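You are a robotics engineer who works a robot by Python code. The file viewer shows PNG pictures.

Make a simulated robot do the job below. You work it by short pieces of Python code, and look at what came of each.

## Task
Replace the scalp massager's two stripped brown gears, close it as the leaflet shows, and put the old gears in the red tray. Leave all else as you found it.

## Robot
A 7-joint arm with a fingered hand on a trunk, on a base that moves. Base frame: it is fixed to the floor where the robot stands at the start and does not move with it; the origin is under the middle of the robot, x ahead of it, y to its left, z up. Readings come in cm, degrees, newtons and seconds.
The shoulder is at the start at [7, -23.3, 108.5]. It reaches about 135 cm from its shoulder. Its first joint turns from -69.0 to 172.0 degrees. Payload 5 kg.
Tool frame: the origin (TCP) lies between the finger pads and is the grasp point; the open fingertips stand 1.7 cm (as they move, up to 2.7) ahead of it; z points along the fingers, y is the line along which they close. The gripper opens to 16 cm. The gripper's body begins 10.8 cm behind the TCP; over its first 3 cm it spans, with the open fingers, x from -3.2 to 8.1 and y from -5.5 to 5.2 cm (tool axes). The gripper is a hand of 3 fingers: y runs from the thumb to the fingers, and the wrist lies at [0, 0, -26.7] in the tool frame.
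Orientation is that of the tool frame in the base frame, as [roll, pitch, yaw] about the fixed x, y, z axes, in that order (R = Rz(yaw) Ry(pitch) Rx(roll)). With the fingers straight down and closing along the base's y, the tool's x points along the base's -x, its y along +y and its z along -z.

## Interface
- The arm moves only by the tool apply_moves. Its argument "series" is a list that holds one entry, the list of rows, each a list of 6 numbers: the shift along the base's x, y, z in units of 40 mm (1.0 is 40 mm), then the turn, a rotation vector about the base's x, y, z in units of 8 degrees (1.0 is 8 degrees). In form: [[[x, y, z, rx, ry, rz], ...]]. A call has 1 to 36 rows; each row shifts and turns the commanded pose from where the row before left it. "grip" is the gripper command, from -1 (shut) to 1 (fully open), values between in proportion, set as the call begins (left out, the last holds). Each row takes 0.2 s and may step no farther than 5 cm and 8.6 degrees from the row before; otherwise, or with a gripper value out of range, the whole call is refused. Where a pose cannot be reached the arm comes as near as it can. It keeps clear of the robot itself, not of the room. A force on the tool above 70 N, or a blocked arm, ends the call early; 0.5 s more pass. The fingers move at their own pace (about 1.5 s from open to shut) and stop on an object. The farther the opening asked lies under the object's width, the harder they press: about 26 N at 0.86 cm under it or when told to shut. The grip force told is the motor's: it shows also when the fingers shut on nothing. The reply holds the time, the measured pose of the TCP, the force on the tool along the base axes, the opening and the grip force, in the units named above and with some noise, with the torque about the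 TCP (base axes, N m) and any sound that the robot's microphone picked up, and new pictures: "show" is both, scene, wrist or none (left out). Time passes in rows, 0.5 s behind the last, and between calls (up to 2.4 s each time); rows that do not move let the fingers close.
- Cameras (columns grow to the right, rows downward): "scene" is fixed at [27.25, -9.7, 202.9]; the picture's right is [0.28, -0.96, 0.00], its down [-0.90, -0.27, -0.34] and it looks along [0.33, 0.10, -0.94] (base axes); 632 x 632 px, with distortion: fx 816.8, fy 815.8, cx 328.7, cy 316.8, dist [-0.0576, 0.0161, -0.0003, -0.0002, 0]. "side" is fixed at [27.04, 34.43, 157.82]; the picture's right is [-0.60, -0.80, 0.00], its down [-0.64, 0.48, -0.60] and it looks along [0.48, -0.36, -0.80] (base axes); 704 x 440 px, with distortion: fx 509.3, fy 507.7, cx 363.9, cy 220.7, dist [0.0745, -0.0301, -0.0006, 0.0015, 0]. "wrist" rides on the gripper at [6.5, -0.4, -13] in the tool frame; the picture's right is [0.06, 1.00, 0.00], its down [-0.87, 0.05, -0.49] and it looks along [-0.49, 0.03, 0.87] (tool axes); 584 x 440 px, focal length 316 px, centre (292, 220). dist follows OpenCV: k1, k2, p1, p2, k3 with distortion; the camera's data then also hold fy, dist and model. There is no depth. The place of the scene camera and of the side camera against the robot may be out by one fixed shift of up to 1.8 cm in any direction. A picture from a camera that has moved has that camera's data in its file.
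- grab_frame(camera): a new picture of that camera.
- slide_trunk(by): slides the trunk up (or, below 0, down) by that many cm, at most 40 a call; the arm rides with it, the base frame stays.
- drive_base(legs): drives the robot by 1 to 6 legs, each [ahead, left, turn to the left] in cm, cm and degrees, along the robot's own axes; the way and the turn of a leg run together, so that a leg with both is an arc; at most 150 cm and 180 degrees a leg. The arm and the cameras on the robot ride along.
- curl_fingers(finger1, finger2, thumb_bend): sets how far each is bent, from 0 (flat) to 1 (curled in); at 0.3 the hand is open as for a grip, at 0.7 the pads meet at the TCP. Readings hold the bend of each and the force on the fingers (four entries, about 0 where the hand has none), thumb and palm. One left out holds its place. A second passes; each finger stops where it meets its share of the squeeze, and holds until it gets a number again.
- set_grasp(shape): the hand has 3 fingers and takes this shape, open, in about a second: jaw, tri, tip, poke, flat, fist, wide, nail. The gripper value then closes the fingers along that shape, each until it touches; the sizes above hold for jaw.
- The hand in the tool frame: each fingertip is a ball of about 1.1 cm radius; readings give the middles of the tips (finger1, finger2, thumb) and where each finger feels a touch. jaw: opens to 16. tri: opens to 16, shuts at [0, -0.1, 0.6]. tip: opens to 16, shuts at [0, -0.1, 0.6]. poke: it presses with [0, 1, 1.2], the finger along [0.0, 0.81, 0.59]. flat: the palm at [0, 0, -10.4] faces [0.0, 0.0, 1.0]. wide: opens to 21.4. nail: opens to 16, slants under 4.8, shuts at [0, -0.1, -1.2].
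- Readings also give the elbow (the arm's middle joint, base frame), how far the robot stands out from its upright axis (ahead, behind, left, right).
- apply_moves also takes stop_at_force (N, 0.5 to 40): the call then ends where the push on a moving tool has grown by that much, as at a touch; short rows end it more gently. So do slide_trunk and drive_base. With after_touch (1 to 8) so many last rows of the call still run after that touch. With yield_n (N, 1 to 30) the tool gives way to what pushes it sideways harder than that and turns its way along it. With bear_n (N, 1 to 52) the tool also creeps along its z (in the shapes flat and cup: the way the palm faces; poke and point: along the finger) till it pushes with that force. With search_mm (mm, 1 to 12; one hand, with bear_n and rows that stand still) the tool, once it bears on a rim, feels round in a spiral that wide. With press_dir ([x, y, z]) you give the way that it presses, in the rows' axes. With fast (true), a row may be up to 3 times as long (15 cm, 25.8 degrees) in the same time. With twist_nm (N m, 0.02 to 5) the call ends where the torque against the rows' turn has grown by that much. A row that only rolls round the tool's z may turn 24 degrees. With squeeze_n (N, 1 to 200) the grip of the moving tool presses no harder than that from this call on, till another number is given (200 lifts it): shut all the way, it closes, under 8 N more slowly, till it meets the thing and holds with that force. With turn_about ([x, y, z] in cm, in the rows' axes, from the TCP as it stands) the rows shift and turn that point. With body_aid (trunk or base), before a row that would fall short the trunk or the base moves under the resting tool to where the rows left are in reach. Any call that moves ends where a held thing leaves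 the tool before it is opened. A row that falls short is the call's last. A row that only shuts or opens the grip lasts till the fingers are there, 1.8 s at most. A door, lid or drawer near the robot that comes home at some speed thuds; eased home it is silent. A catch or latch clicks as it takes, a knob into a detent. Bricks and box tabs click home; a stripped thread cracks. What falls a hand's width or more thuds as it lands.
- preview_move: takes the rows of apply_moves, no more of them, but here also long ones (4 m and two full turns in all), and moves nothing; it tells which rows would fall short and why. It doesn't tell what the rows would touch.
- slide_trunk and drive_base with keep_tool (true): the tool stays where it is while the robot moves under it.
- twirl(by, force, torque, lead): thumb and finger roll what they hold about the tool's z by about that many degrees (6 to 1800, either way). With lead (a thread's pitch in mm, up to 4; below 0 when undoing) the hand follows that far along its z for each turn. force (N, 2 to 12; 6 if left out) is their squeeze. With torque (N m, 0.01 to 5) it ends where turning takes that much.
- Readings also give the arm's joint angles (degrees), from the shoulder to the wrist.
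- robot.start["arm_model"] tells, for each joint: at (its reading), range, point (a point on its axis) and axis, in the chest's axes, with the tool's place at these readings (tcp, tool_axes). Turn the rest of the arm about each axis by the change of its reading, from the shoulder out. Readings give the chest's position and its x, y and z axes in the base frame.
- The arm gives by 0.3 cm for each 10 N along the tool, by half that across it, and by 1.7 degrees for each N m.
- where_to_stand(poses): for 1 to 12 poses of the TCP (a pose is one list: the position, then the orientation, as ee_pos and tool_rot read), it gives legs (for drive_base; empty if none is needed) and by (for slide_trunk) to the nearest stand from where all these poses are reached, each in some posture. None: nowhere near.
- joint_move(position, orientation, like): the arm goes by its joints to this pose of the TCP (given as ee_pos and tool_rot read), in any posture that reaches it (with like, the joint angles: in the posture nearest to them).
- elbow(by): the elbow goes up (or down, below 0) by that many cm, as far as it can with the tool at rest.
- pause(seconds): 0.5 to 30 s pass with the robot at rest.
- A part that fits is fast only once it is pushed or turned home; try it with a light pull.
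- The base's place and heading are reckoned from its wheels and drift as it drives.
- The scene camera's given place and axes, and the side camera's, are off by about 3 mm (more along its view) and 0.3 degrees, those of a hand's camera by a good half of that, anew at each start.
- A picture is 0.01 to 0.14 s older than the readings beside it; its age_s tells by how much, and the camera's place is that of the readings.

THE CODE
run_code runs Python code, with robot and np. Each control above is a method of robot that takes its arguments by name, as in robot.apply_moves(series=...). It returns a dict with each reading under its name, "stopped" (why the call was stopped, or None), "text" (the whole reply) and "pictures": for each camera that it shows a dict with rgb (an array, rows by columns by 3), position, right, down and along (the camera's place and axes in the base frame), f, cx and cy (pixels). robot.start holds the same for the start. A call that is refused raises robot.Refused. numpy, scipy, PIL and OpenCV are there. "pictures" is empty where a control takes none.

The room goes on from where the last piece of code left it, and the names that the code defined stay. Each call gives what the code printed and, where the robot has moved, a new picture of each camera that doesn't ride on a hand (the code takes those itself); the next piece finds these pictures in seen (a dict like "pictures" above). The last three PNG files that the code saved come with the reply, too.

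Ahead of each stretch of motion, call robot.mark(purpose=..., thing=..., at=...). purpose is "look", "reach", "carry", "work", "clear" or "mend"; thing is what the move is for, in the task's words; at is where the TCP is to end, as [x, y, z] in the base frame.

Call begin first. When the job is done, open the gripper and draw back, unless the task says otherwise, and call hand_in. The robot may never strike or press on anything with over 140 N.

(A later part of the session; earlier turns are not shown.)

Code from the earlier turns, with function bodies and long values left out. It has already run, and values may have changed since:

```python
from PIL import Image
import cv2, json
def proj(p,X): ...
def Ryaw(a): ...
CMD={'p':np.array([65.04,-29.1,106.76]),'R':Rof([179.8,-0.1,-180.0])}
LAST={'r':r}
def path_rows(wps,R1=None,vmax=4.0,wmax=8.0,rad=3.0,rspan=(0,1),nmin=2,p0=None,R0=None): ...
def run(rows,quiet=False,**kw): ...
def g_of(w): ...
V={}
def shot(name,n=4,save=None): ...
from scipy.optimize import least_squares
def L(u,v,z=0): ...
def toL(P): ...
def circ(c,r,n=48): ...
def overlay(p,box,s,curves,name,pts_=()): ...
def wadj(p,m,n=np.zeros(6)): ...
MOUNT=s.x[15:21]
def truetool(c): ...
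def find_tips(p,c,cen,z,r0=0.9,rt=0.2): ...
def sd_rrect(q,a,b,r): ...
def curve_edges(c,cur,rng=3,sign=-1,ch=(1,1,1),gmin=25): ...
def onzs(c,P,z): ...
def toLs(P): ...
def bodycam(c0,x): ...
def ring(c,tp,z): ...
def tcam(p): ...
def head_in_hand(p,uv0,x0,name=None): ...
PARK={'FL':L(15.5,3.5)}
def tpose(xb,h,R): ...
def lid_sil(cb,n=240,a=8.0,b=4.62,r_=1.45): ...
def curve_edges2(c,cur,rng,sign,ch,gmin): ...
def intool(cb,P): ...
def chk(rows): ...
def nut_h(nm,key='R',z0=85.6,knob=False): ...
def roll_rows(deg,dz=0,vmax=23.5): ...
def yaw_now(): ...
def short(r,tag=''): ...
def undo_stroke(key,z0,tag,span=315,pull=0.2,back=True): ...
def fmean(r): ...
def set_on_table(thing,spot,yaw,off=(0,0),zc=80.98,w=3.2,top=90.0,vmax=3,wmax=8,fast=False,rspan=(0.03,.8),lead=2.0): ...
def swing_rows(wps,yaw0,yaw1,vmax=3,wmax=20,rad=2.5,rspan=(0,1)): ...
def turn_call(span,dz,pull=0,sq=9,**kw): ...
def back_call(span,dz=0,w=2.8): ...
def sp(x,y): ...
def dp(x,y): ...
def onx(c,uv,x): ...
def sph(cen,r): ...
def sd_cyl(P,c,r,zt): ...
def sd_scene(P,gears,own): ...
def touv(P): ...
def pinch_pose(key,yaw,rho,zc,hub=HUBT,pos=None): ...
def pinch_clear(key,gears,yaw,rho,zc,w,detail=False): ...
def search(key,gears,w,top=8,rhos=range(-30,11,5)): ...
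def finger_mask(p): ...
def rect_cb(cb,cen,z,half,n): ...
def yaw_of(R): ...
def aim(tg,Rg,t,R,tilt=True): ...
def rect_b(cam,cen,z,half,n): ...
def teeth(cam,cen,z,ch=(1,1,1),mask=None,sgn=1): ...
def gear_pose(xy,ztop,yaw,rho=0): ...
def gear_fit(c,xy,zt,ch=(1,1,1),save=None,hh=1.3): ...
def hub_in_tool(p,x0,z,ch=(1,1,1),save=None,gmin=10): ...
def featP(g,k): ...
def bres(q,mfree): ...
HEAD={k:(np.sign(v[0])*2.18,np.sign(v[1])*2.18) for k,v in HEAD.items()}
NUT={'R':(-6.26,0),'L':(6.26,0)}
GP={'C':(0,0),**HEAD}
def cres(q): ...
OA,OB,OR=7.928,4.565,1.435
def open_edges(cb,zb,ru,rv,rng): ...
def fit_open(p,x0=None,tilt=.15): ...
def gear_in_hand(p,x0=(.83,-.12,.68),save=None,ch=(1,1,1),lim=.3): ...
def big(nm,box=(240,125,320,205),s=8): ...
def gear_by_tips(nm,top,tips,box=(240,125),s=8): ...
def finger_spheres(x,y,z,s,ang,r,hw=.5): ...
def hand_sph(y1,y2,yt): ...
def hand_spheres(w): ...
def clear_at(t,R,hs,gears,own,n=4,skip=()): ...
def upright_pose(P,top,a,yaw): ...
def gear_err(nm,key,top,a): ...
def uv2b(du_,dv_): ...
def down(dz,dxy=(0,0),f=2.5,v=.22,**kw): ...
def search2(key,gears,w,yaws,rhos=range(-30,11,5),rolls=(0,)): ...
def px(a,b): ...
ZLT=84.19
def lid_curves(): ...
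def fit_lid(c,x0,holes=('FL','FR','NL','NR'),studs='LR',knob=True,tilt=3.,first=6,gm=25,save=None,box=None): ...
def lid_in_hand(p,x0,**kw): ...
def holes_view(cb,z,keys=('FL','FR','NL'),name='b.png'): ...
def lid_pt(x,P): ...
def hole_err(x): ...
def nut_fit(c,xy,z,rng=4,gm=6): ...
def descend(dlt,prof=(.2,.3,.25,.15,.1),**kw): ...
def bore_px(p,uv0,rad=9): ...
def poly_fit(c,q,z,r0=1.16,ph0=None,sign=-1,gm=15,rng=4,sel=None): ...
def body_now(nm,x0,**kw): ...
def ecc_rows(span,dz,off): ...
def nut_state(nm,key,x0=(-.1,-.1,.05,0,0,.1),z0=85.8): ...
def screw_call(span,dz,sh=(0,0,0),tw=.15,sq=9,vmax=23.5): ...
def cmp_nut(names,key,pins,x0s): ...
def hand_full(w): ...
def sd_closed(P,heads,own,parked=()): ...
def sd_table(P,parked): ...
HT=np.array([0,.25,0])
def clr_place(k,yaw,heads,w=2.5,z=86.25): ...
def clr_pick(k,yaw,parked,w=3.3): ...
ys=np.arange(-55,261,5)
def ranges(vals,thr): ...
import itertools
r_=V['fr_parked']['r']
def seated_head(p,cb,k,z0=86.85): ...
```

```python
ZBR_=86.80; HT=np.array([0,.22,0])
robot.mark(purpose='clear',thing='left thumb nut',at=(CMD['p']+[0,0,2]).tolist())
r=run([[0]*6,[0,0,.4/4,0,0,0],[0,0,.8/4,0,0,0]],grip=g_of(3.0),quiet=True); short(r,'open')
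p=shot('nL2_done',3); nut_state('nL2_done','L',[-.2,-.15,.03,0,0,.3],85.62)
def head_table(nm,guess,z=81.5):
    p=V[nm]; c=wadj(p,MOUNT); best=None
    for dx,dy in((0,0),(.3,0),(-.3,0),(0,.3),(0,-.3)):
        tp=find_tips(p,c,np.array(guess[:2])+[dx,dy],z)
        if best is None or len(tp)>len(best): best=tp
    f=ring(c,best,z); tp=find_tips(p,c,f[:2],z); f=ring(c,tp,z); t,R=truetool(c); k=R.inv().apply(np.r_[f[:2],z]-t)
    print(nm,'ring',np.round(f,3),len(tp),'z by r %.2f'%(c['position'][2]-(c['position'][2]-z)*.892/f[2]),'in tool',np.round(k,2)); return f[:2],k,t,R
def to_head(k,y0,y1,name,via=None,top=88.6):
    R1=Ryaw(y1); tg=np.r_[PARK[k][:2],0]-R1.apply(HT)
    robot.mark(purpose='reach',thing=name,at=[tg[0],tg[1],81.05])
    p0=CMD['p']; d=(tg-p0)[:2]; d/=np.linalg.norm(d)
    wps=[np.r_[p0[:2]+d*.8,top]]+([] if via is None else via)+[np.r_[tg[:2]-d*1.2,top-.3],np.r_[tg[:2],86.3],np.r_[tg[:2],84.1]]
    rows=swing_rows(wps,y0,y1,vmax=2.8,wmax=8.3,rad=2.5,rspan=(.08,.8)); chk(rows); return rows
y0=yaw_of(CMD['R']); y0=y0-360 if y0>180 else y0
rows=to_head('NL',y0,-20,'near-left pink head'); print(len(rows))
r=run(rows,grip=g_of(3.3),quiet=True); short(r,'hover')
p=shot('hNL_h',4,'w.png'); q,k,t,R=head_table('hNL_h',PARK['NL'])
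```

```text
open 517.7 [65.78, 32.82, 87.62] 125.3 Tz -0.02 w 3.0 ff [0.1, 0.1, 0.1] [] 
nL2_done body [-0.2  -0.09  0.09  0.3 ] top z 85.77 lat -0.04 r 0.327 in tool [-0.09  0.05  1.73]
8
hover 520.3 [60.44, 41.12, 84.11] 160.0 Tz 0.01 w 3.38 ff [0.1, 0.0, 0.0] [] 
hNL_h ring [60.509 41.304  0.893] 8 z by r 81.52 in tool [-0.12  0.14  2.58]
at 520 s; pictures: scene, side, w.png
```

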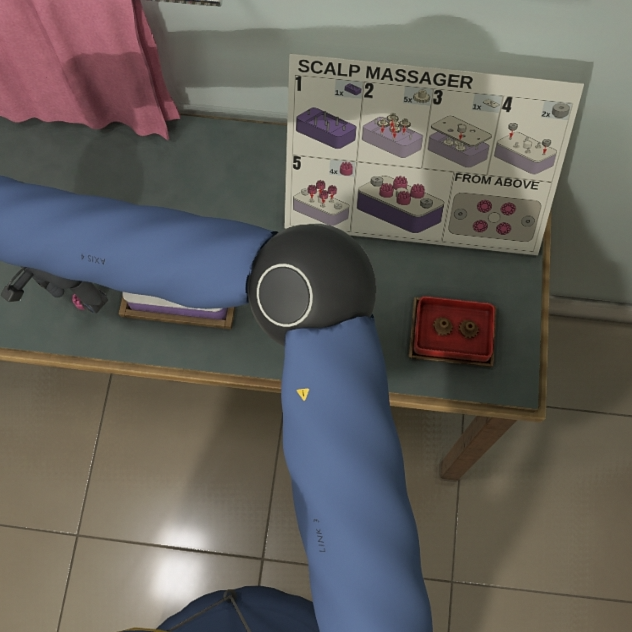

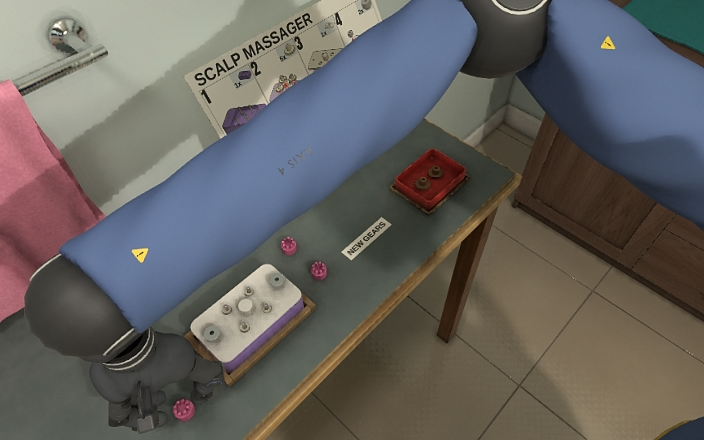

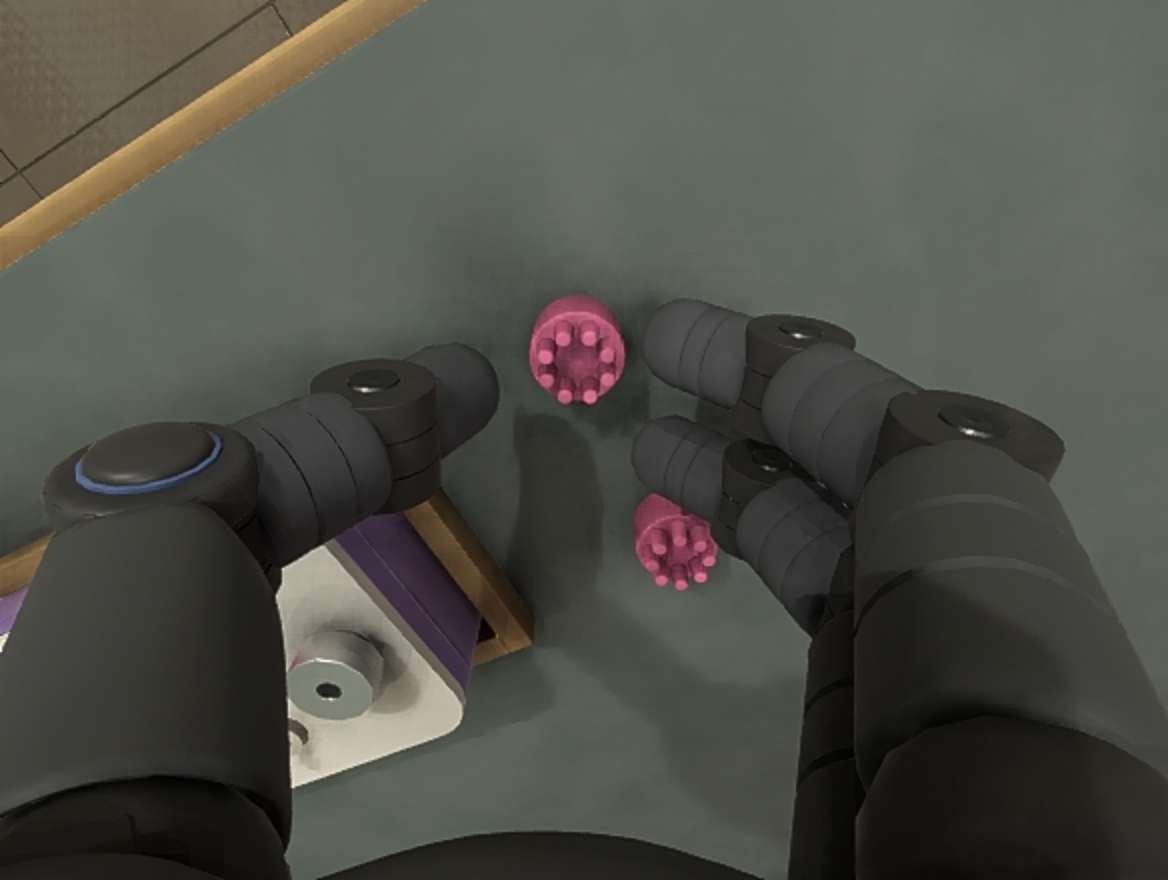

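```python
names=('nL_h','nL2_done'); rowsI=[]
for nm,x0 in zip(names,([-.12,.02,-.02,0,0,.2],[-.2,-.09,.05,0,0,.3])):
    x_,cb_,t_,R_=body_now(nm,x0); print(np.round(x_,2)); row=[]
    for cen,z,h in [(NUT['L'],85.62,.7),(GP['FL'],85.65,.7),(GP['FR'],85.65,.7),(GP['NR'],85.65,.7),(NUT['R'],85.62,.7)]:
        im=rect_cb(cb_,cen,z,h,380).astype(float); im=(255*np.clip(im/np.percentile(im,99),0,1)).astype(np.uint8).copy(); cv2.drawMarker(im,(190,190),(255,0,0),cv2.MARKER_CROSS,20,1); row.append(im)
    rowsI.append(np.hstack(row))
Image.fromarray(np.vstack(rowsI)).save('b.png')
Image.fromarray(np.hstack([big(n,(200,110,340,250),6) for n in names])).save('c.png')
```

```text
[-0.12  0.02 -0.02  0.05  0.03  0.24]
[-0.2  -0.09  0.09  0.    0.11  0.3 ]
at 520 s; pictures: b.png, c.png
```

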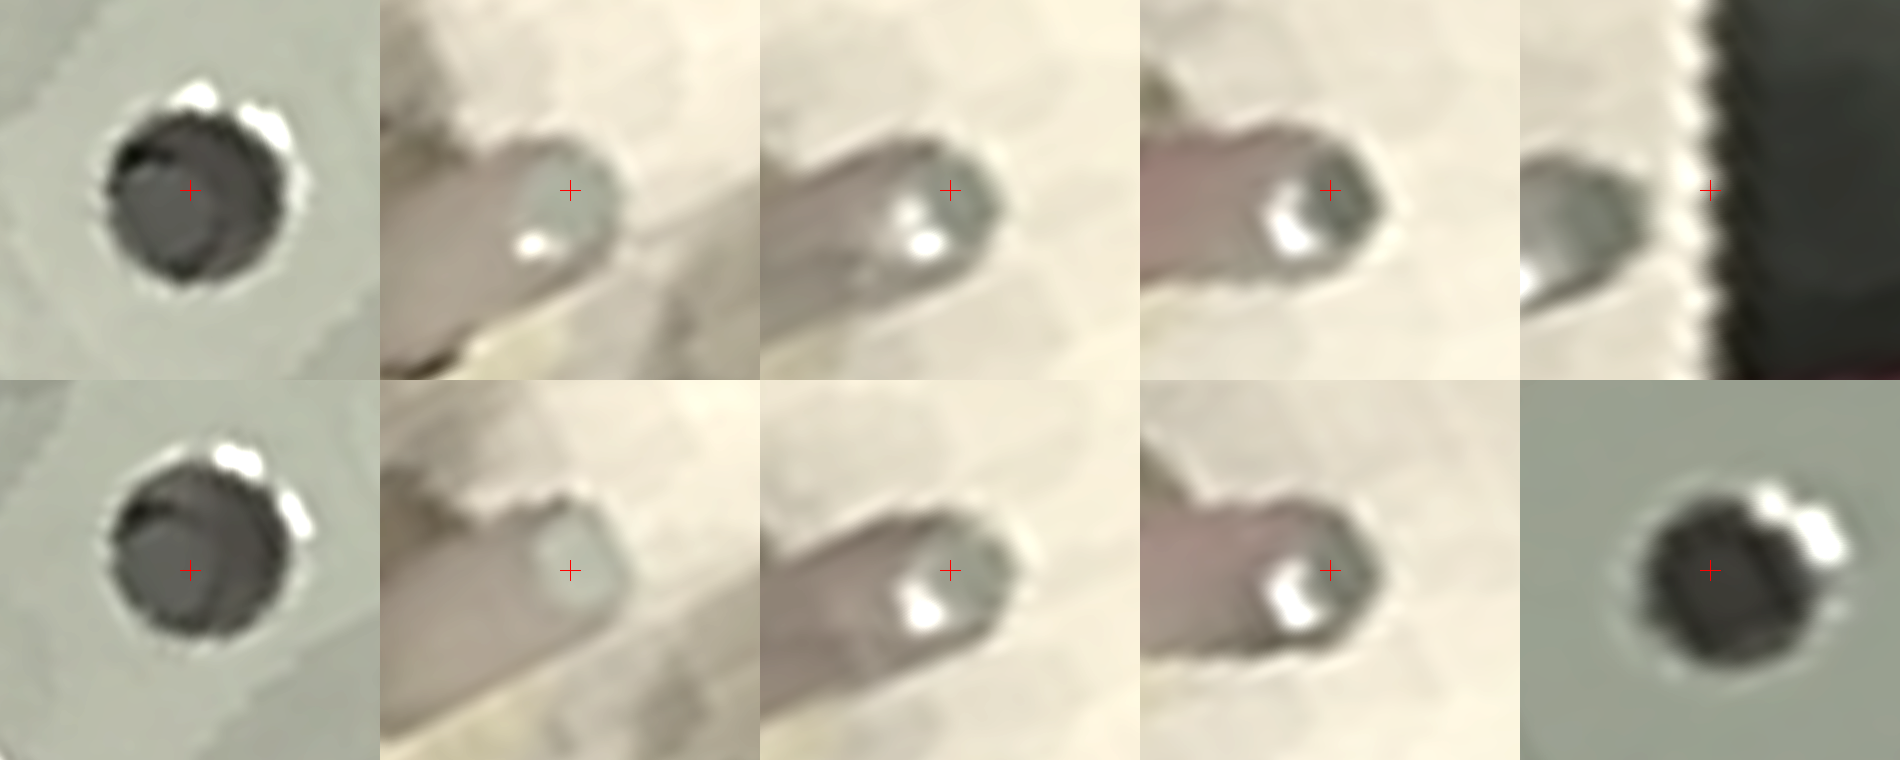

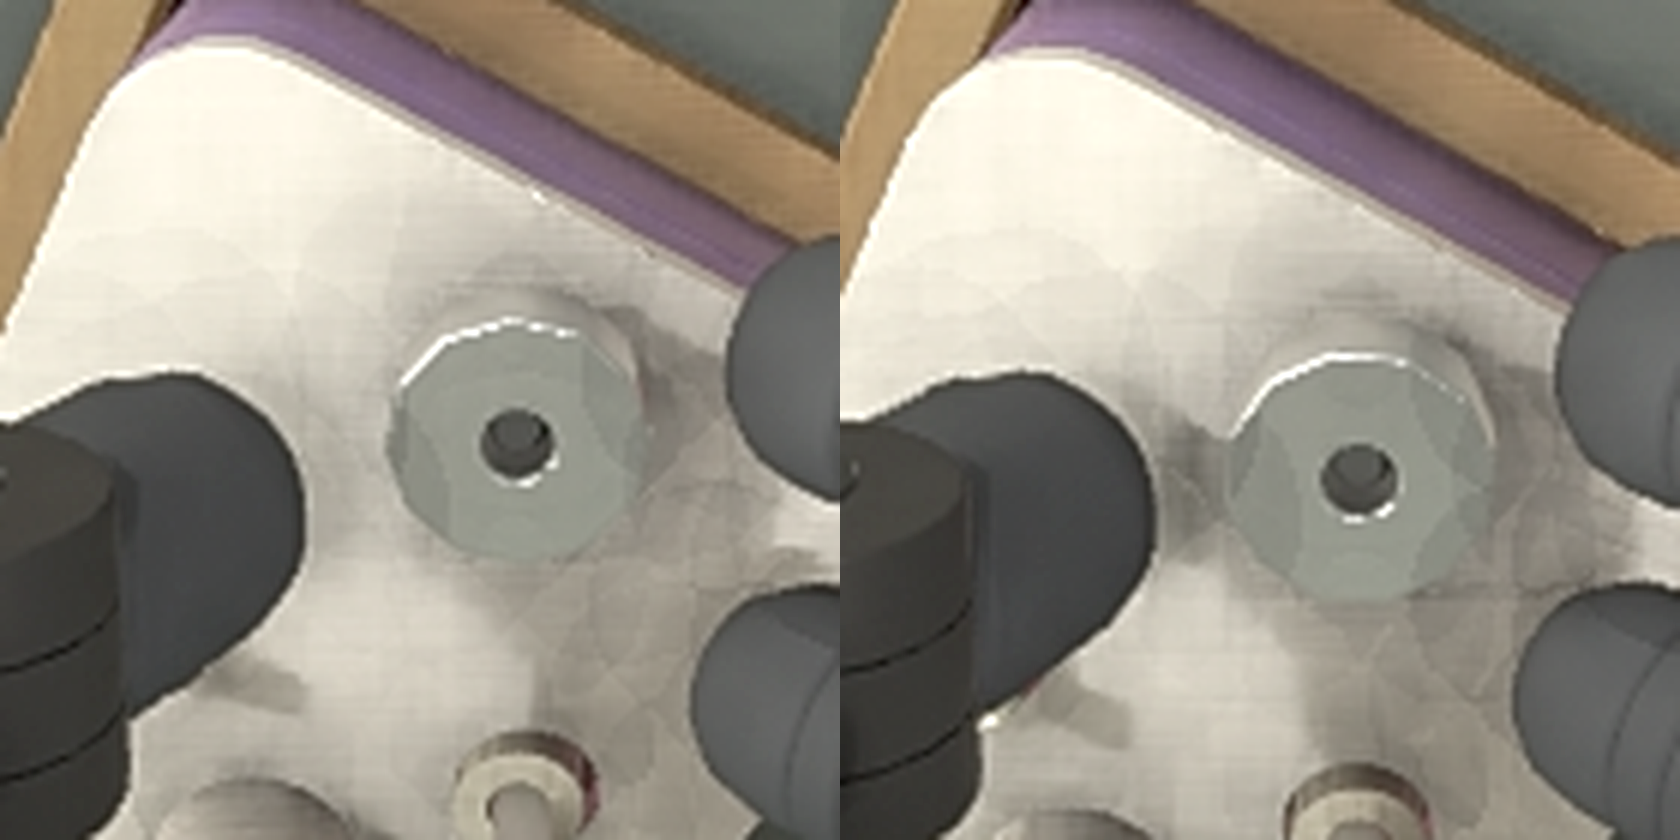

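```python
def head_tool(nm,z,uv0=None):
    c=tcam(V[nm]); g=np.array([0,.3]) if uv0 is None else uv0; best=None
    for dx,dy in((0,0),(.25,0),(-.25,0),(0,.25),(0,-.25)):
        tp=find_tips(V[nm],c,g+[dx,dy],z)
        if best is None or len(tp)>len(best): best=tp
    f=ring(c,best,z); tp=find_tips(V[nm],c,f[:2],z); f=ring(c,tp,z)
    print(nm,'ring in tool',np.round(f,3),len(tp),'z by r %.2f'%(-13+(z+13)*.892/f[2])); return np.r_[f[:2],z]
def grab_head(tag,q,k,t,R):
    dlt=R.apply(np.r_[k[:2]-HT[:2],0]); dlt[2]=81.06-t[2]
    r=descend(dlt,(.16,.26,.26,.17,.1,.05)); short(r,'down'); print(r['ft_force'])
    p=shot(tag+'_p',3); q,k,t,R=head_table(tag+'_p',q)
    if np.abs(k[:2]-HT[:2]).max()<.25 and max(r['finger forces'])<2:
        r=run(np.zeros((4,6)),grip=-1,squeeze_n=12,quiet=True); short(r,'close'); print(r['touch'],r['fingertips'])
    p=shot(tag+'_g',4); Image.fromarray(np.hstack([big(n,(235,145,345,255),7) for n in(tag+'_p',tag+'_g')])).save('b.png')
    return head_tool(tag+'_g',k[2])
HH=grab_head('hNL',q,k,t,R)
```

```text
down 521.7 [60.35, 41.12, 81.09] 160.0 Tz -0.01 w 3.38 ff [0.1, 0.1, 0.3] [] 
[0.2, -0.2, 1.0]
hNL_p ring [60.442 41.348  0.895] 8 z by r 81.54 in tool [-0.01  0.24 -0.39]
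close 523.5 [60.34, 41.12, 81.11] 160.0 Tz -0.03 w 1.88 ff [5.4, 5.3, 9.9] ['mean force: [0.11, -0.11, -0.22]'] 
[[0.88, 1.37, 0.57], [-0.9, 1.41, 0.54], [-0.07, -0.95, 0.39]] [[1.49, 2.03, 0.65], [-1.5, 2.04, 0.58], [-0.02, -1.8, 0.37]]
hNL_g ring in tool [-0.056  0.42   0.902] 8 z by r -0.53
at 524 s; pictures: scene, side, b.png
```

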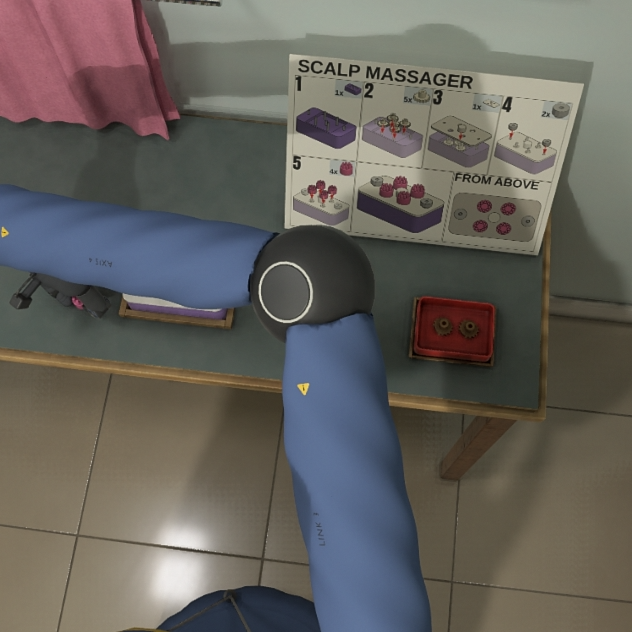

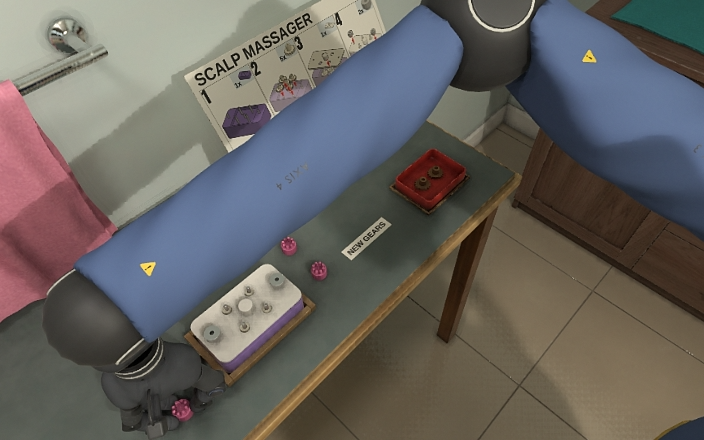

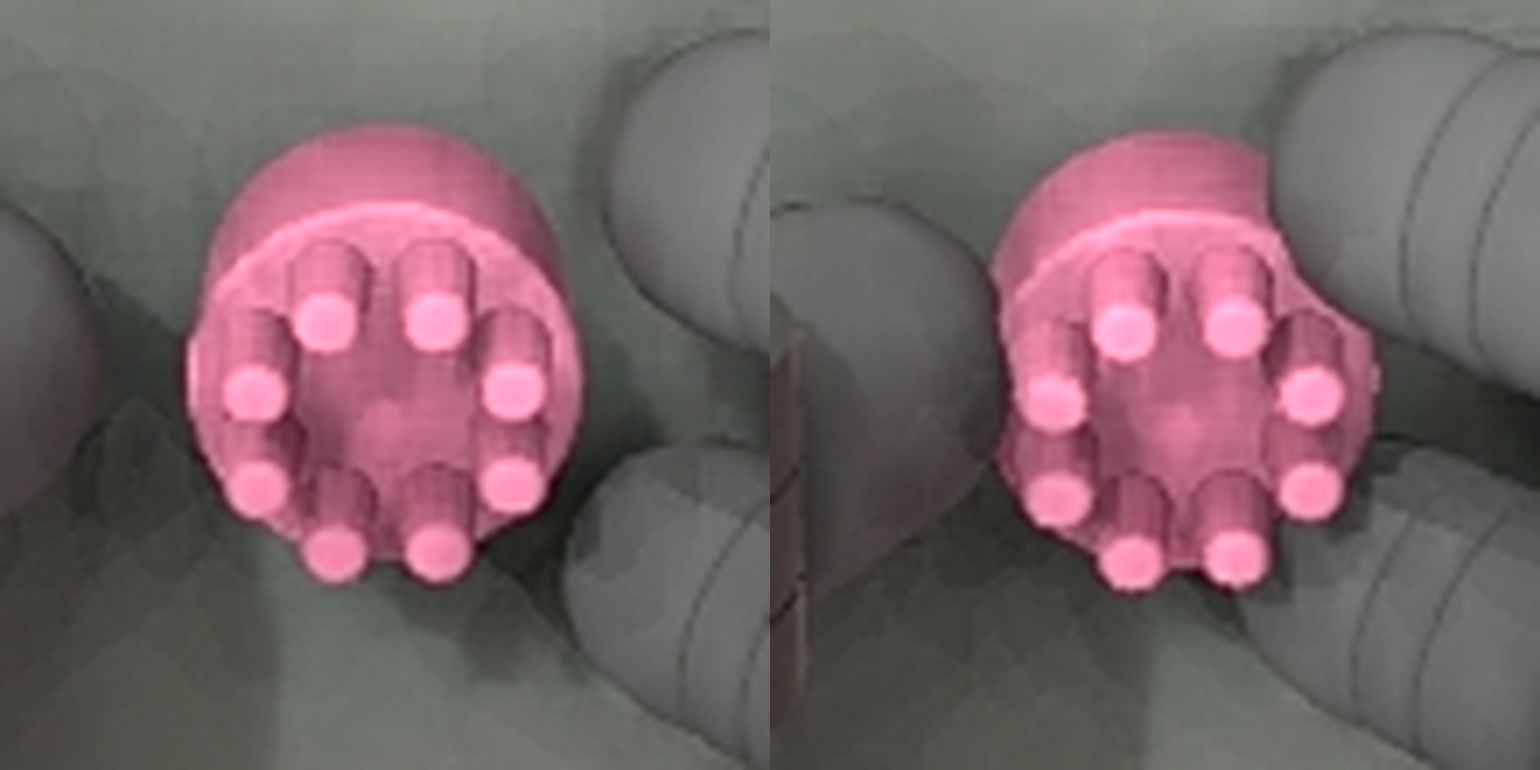

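```python
XBL=np.array([-.2,-.08,.05,0,0,.3])
def carry_head(key,HH,name,via=None,top=88.9):
    R1=CMD['R']; tg=L(*HEAD[key],85.65+.45+2.33)+XBL[:3]-R1.apply(HH); tg[:2]-=(np.array(LAST['r']['ee_pos'])-CMD['p'])[:2]*.5
    robot.mark(purpose='carry',thing=name+' onto its pin',at=[tg[0],tg[1],86.35])
    p0=CMD['p']+[0,0,.3]; d=(tg-p0)[:2]; d/=np.linalg.norm(d)
    rows,_,_=path_rows([np.r_[p0[:2]+d*.3,top-.4]]+([] if via is None else via)+[np.r_[tg[:2],top+.1],tg],vmax=2.6,rad=2.5,p0=p0)
    rows=np.r_[[[0,0,.1/4,0,0,0],[0,0,.2/4,0,0,0]],rows]; chk(rows)
    r=run(rows,quiet=True); short(r,'hover'); print(r['touch']); return r
def head_axis(nm,HH):
    c=tcam(V[nm]); ce,a,n=head_in_hand(V[nm],proj(c,HH),np.r_[HH,0,0]); print(nm,'free fit',np.round(ce,2),'axis',np.round(a,3),n); return ce,a
r=carry_head('NL',HH,'near-left pink head')
p=shot('hNL_c',6,'w.png'); H2=head_tool('hNL_c',HH[2],HH[:2])
for nm in('hNL_p','hNL_g','hNL_c'): head_axis(nm,np.r_[HH[0],.24 if nm=='hNL_p' else HH[1],HH[2]])
x,cb,q=fit_lid(wadj(p,MOUNT),XBL,studs='',tilt=.3,knob=False,save='b.png',box=(100,0,500,330)); t,R=truetool(cb); print(np.round(x,2),q,t)
print('pin',np.round(intool(cb,L(*HEAD['NL'],85.65)),2))
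holes_view(cb,85.65,('FL','FR','NR'),'c.png')
```

```text
hover 527.2 [64.28, 28.05, 88.07] 160.0 Tz 0.01 w 1.84 ff [5.4, 5.3, 9.5] [] 
[[0.9, 1.29, 0.6], [-0.9, 1.25, 0.51], [0.05, -1.07, 0.49]]
hNL_c ring in tool [-0.044  0.356  0.901] 8 z by r -0.51
hNL_p free fit [-0.02  0.24 -0.39] axis [-0.03  -0.004  1.   ] 8
hNL_g free fit [-0.04  0.42 -0.42] axis [-0.031 -0.037  0.999] 8
hNL_c free fit [-0.06  0.36 -0.36] axis [-0.038 -0.017  0.999] 8
[-0.17 -0.26  0.18  0.3  -0.04  0.68] 0.9094650205761317 [64.41233989 28.32470257 87.86898995]
pin [-0.07  0.26  2.22]
at 527 s; pictures: scene, side, w.png, b.png, c.png
```

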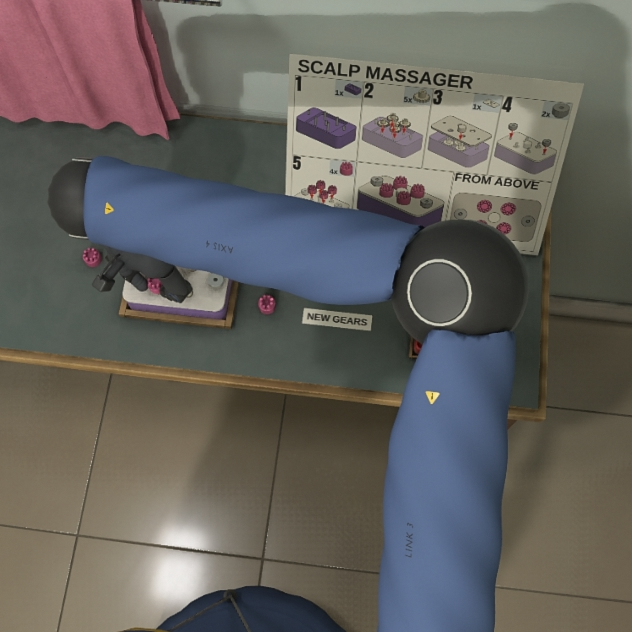

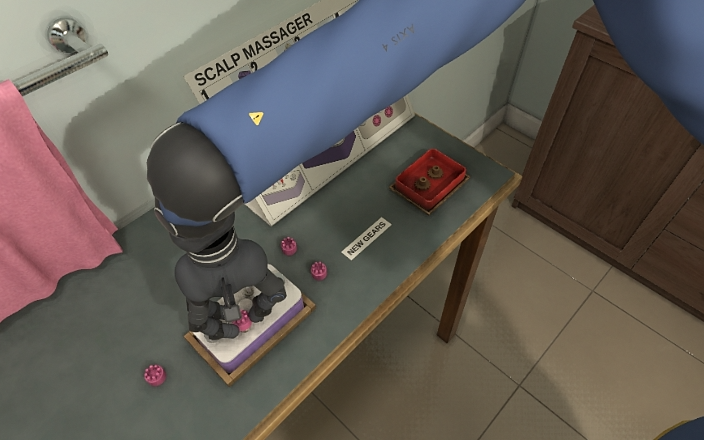

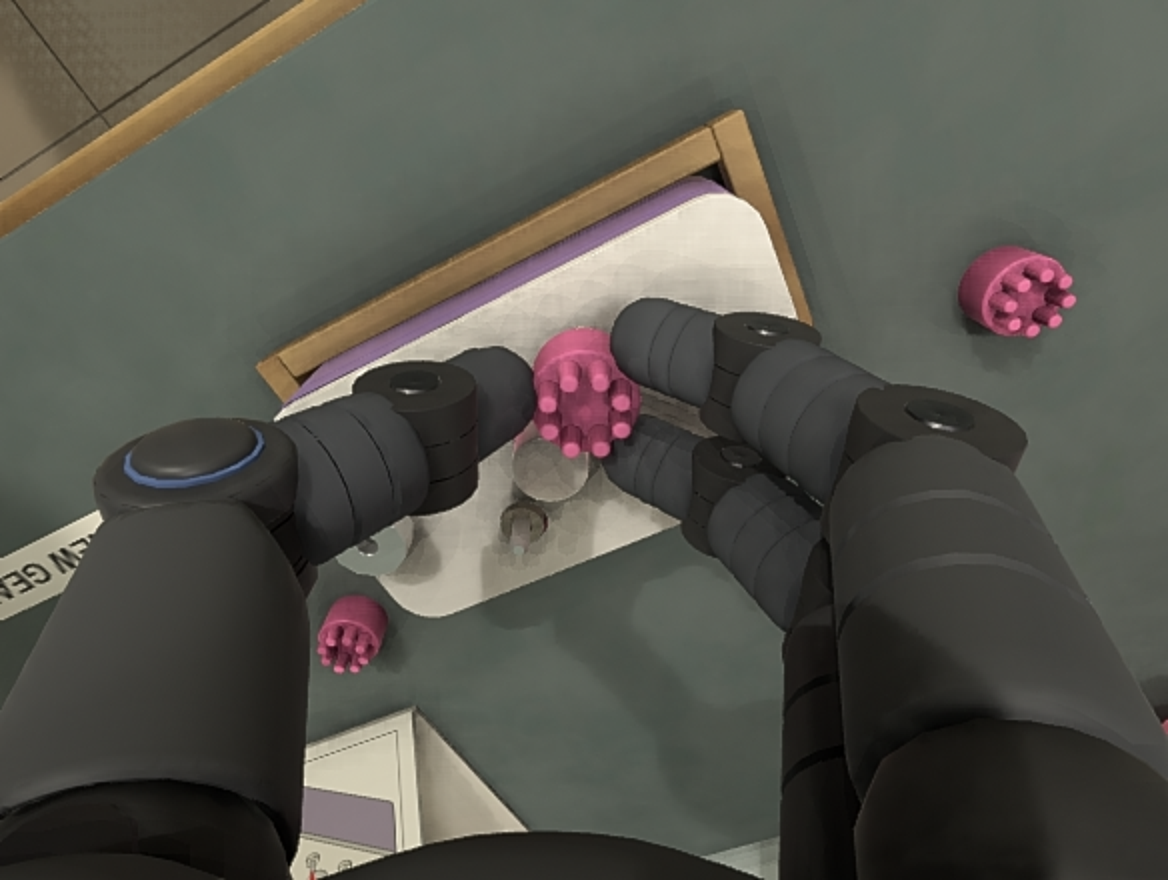

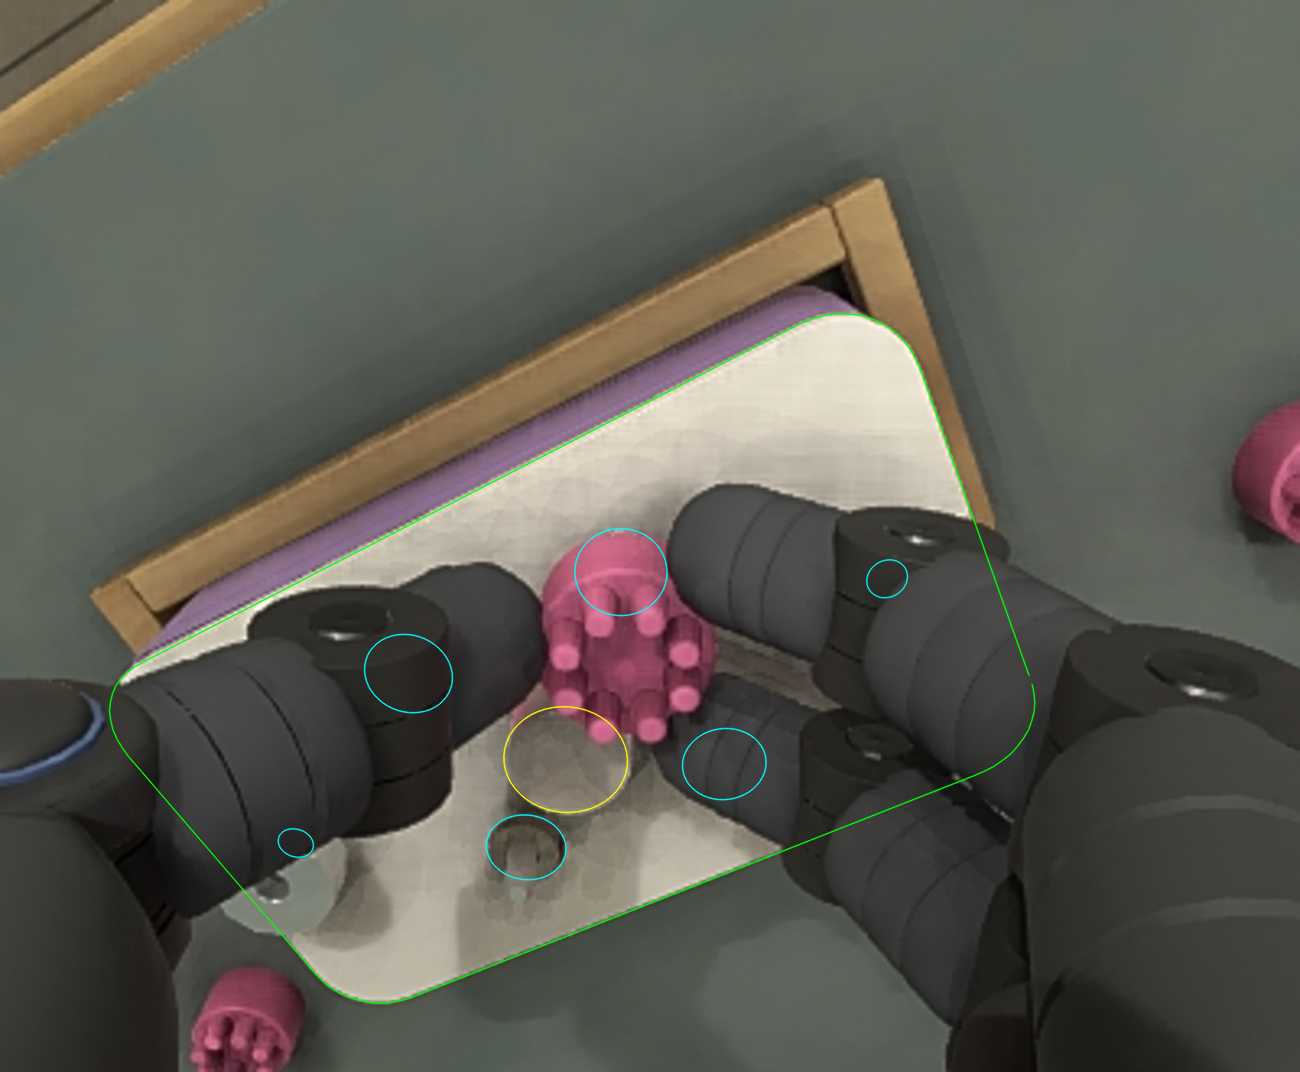

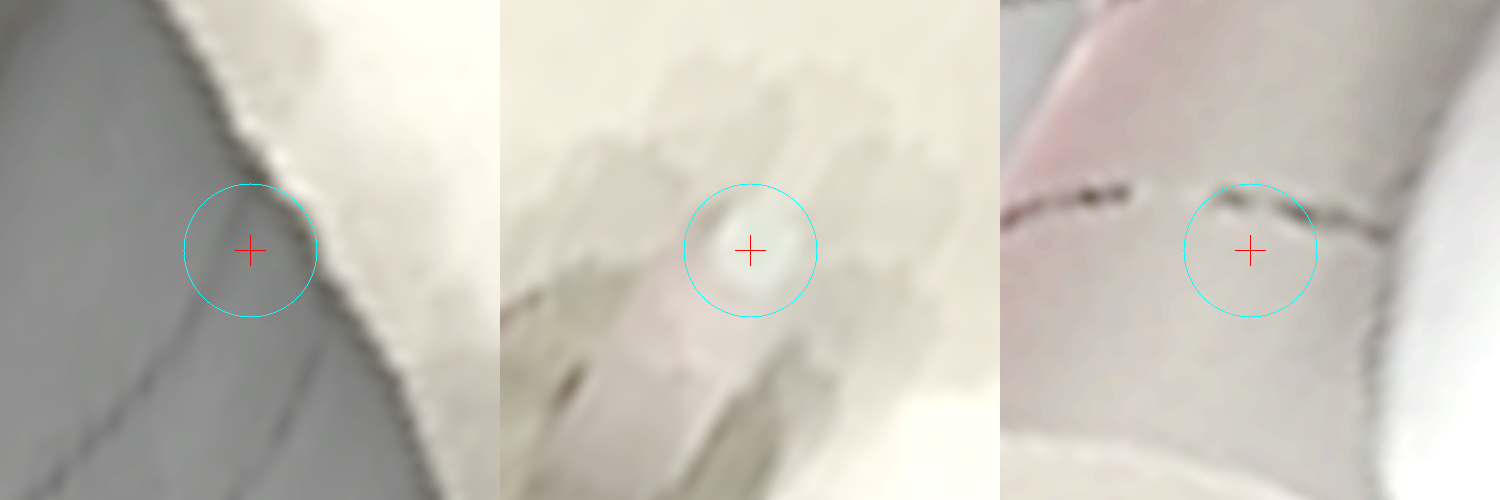

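```python
def fit_lid2(c,x0,holes=(),tilt=.2,first=5,gm=25,save=None,box=(100,0,500,330),zs=.3,th=.5,knob=False):
    x=np.array(x0,float); xp=x.copy(); xp[2]=.04; xp[3:5]=0
    for it in range(4):
        rg=first if it==0 else (3 if it==1 else 2); cb=bodycam(c,x)
        top,vis=lid_sil(cb,300,OA,OB,OR); top=top.copy(); top[:,2]=ZLT
        P,ok=curve_edges2(cb,top,rg,-1,(1,1,1),gm); E1=P[ok&~vis]
        P,ok=curve_edges2(cb,top-[0,0,th],rg,-1,(-.5,1,-.5),3); E2=P[ok&vis]
        EH={k:curve_edges(cb,circ(L(*GP[k],ZLT),.8)[:-1],rng=min(rg,3),sign=1,gmin=gm) for k in holes}
        def res(x):
            cb=bodycam(c,x); e=[sd_rrect(toLs(onzs(cb,E1,ZLT)),OA,OB,OR)/.04]
            if len(E2): e.append(sd_rrect(toLs(onzs(cb,E2,ZLT-th)),OA,OB,OR)/.1)
            for k,E in EH.items():
                if len(E): e.append((np.linalg.norm(toLs(onzs(cb,E,ZLT))[:,:2]-GP[k],axis=1)-.8)/.05)
            e+=[np.repeat((x-xp)[3:5]/tilt/3,9),np.repeat((x-xp)[:2]/.7,2),np.repeat((x-xp)[2]/zs/3,9)]
            return np.concatenate(e)
        f=least_squares(res,x,loss='soft_l1' if it==0 else 'cauchy'); x=f.x
    cb=bodycam(c,x)
    if save: overlay(cb,box,1300/(box[2]-box[0]),[(circ(L(*GP[k],ZLT),.8),1) for k in holes]+[(top[~vis],0),(top[vis]-[0,0,th],2)],save)
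    t,R=truetool(cb); return x,cb,t,R
for th in(.35,.5):
  for zs in(.3,.03):
    x,cb,t,R=fit_lid2(wadj(p,MOUNT),XBL,holes=('FR',),zs=zs,th=th); print(th,zs,np.round(x,2),'pin',np.round(intool(cb,L(*HEAD['NL'],85.65)),2))
for nm in('nL_h','nL2_done','nL2_b4','nL2_e5','nR2_done','nL2_f'):
    x_,cb_,t_,R_=fit_lid2(wadj(V[nm],MOUNT),XBL,holes=('FR','NR','FL','NL')); print(nm,np.round(x_,2))
x,cb,t,R=fit_lid2(wadj(p,MOUNT),XBL,holes=('FR',),zs=.1,save='b.png'); holes_view(cb,85.65,('FR',),'c.png')
```

```text
0.35 0.3 [-0.12 -0.24  0.13 -0.03  0.1   0.42] pin [-0.11  0.3   2.27]
0.35 0.03 [-0.12 -0.23  0.1  -0.11 -0.05  0.35] pin [-0.12  0.32  2.3 ]
0.5 0.3 [-0.1  -0.23  0.11 -0.14  0.15  0.3 ] pin [-0.14  0.33  2.29]
0.5 0.03 [-0.1  -0.22  0.09 -0.21  0.01  0.25] pin [-0.14  0.34  2.32]
nL_h [-0.12  0.02 -0.03  0.04  0.05  0.25]
nL2_done [-0.2  -0.1   0.08  0.    0.1   0.33]
nL2_b4 [-0.28 -0.1  -0.03  0.15  0.08  0.62]
nL2_e5 [-0.13 -0.17  0.07 -0.02  0.15  0.31]
nR2_done [-0.12 -0.19 -0.02 -0.07  0.14  0.38]
nL2_f [-0.32  0.06 -0.03  0.11  0.08  0.89]
at 527 s; pictures: b.png, c.png
```

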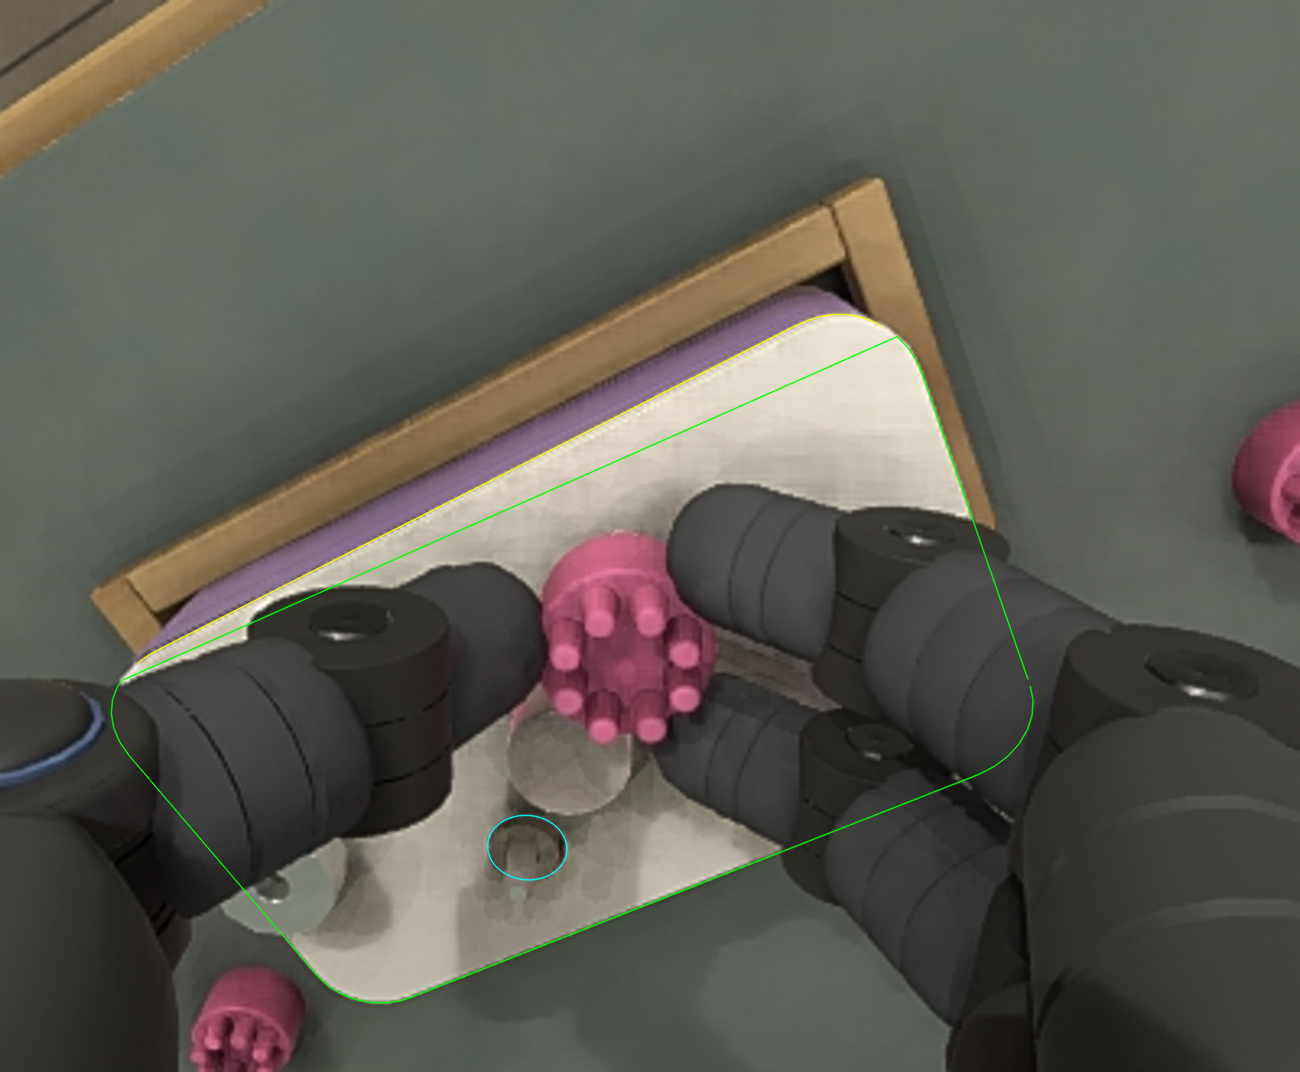

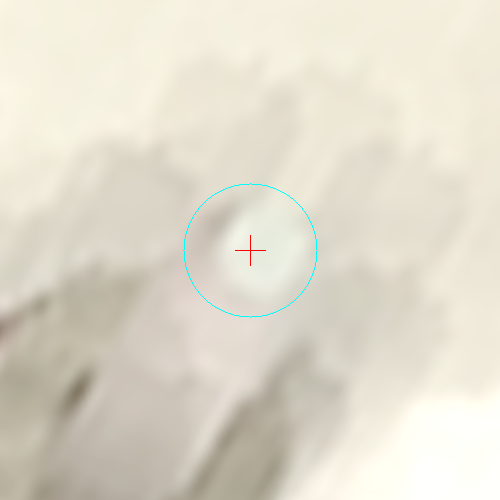

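```python
dlt=R.apply([-.12,-.015,0])
rows=[[dlt[0]/8,dlt[1]/8,-.08/4,0,0,0],[dlt[0]/8,dlt[1]/8,-.1/4,0,0,0]]+[[0,0,-.16/4,0,0,0]]*8
r=run(rows,stop_at_force=3.5,quiet=True); short(r,'down'); print(r['touch'],r['ft_force'])
p=shot('hNL_d',4); H2=head_tool('hNL_d',HH[2],HH[:2]); head_axis('hNL_d',H2)
x,cb,t,R=fit_lid2(wadj(p,MOUNT),x,holes=('FR',),zs=.1); print(np.round(x,2),'pin',np.round(intool(cb,L(*HEAD['NL'],85.65)),2))
Image.fromarray(np.hstack([big(n,(235,145,345,255),7) for n in('hNL_c','hNL_d')])).save('b.png')
```

```text
down 529.6 [64.26, 28.06, 87.04] 160.0 Tz 0.03 w 1.84 ff [5.3, 5.7, 9.3] ["stopped in row 10: the force on the tool changed by as much as was asked; the commanded pose now lies on the row's line, as far along as the tool got"] stopped in row 10: the force on the tool changed by as much as was asked; the commanded pose now lies on the row's line, as far along as the tool got
[[0.93, 1.29, 0.45], [-0.92, 1.31, 0.47], [0.01, -0.96, 0.46]] [0.0, -0.3, -0.8]
hNL_d ring in tool [-0.087  0.328  0.894] 8 z by r -0.42
hNL_d free fit [-0.09  0.33 -0.38] axis [-0.003  0.004  1.   ] 8
[-0.25 -0.03 -0.03 -0.21  0.01  0.26] pin [-0.01  0.35  1.43]
at 530 s; pictures: scene, side, b.png
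```

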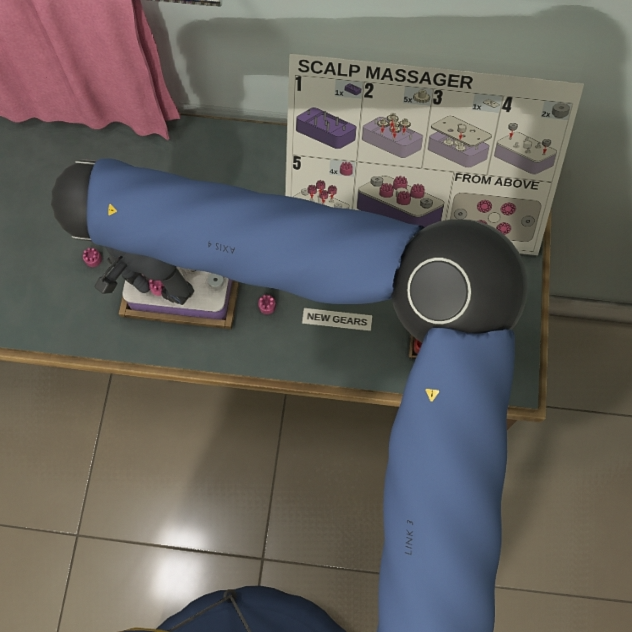

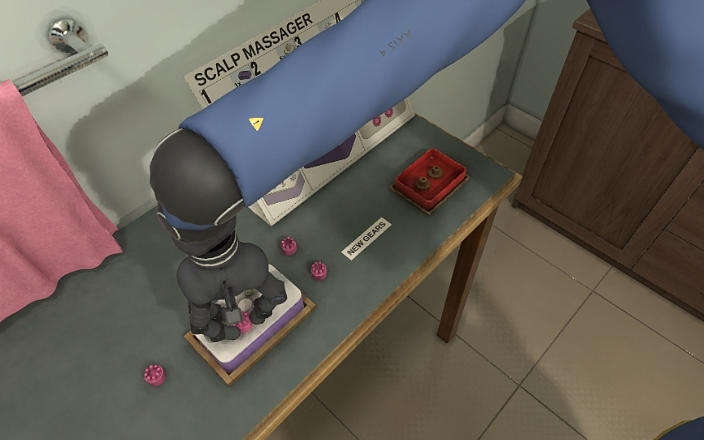

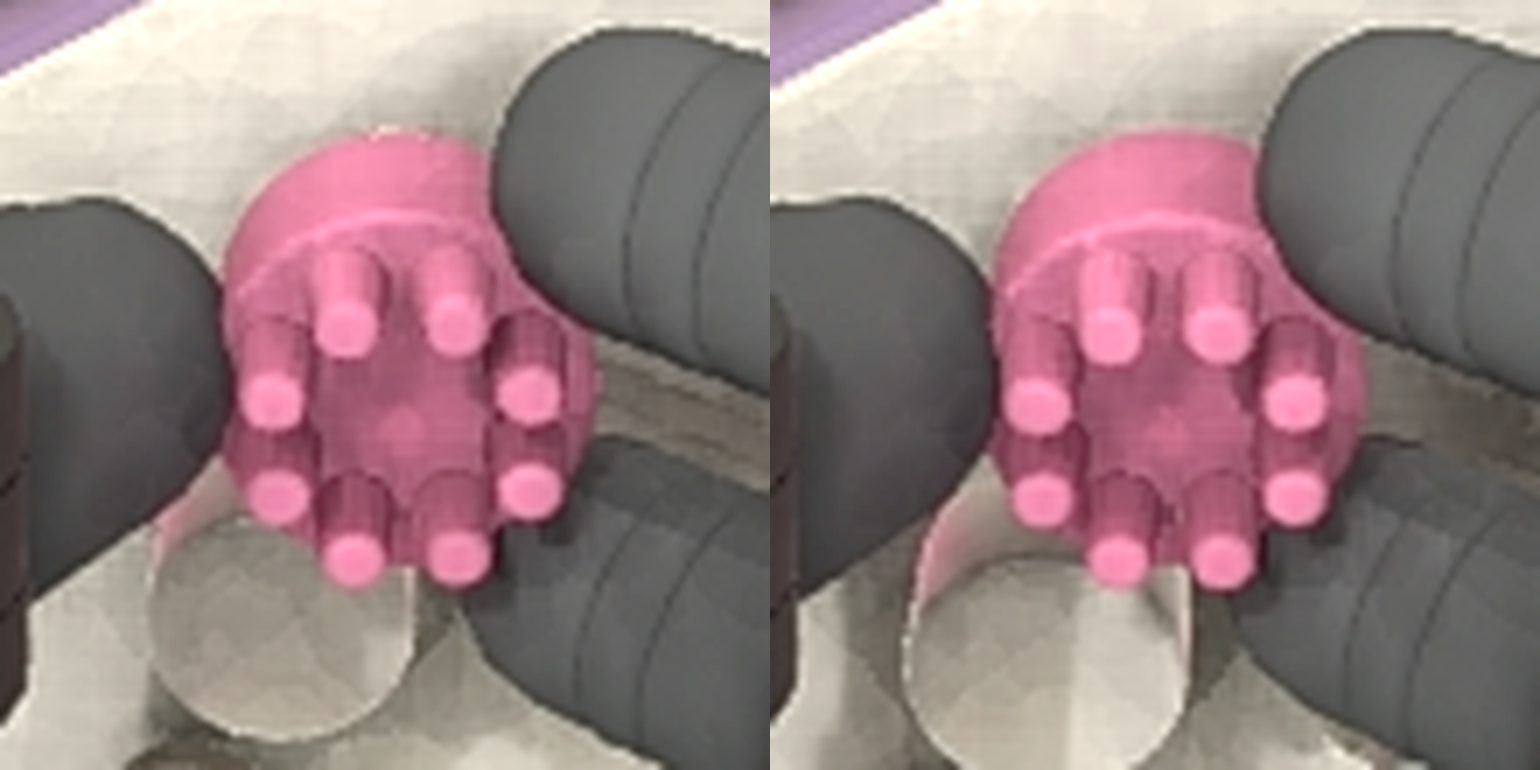

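```python
robot.mark(purpose='work',thing='near-left pink head: press it home',at=[64.26,28.06,86.35])
def press_state(tag,key,HH,x,holes=()):
    p=shot(tag,4); H2=head_tool(tag,HH[2],HH[:2]); x,cb,t,R=fit_lid2(wadj(p,MOUNT),x,holes=holes,zs=.1)
    print('body',np.round(x,2),'tcp',np.round(t,2),'pin',np.round(intool(cb,L(*HEAD[key],85.65)),2),seated_head(p,cb,key,t[2]-HH[2])); return x,cb,t,R
r=run([[0,0,-.15/4,0,0,0]]*9,stop_at_force=16,quiet=True); short(r,'press'); print(r['touch'],r['ft_force']); print([l for l in r['text'].split('\n') if 'heard' in l or 'sound' in l])
x,cb,t,R=press_state('hNL_e','NL',HH,x,('FR',))
Image.fromarray(np.hstack([big(n,(235,145,345,255),7) for n in('hNL_d','hNL_e')])).save('b.png')
```

```text
press 531.9 [64.23, 27.98, 85.99] 160.0 Tz 0.02 w 1.75 ff [3.6, 3.0, 12.0] [] 
[[1.0, 1.19, 0.47], [-1.05, 1.06, 0.35], [-0.26, -1.32, 1.03]] [-0.7, -1.5, 7.6]
[]
hNL_e ring in tool [-0.314  0.446  0.938] 8 z by r -1.01
body [-0.22 -0.1  -0.04 -0.28  0.02  0.26] tcp [64.46 28.16 86.03] pin [0.04 0.38 0.38] None
at 532 s; pictures: scene, side, b.png
```

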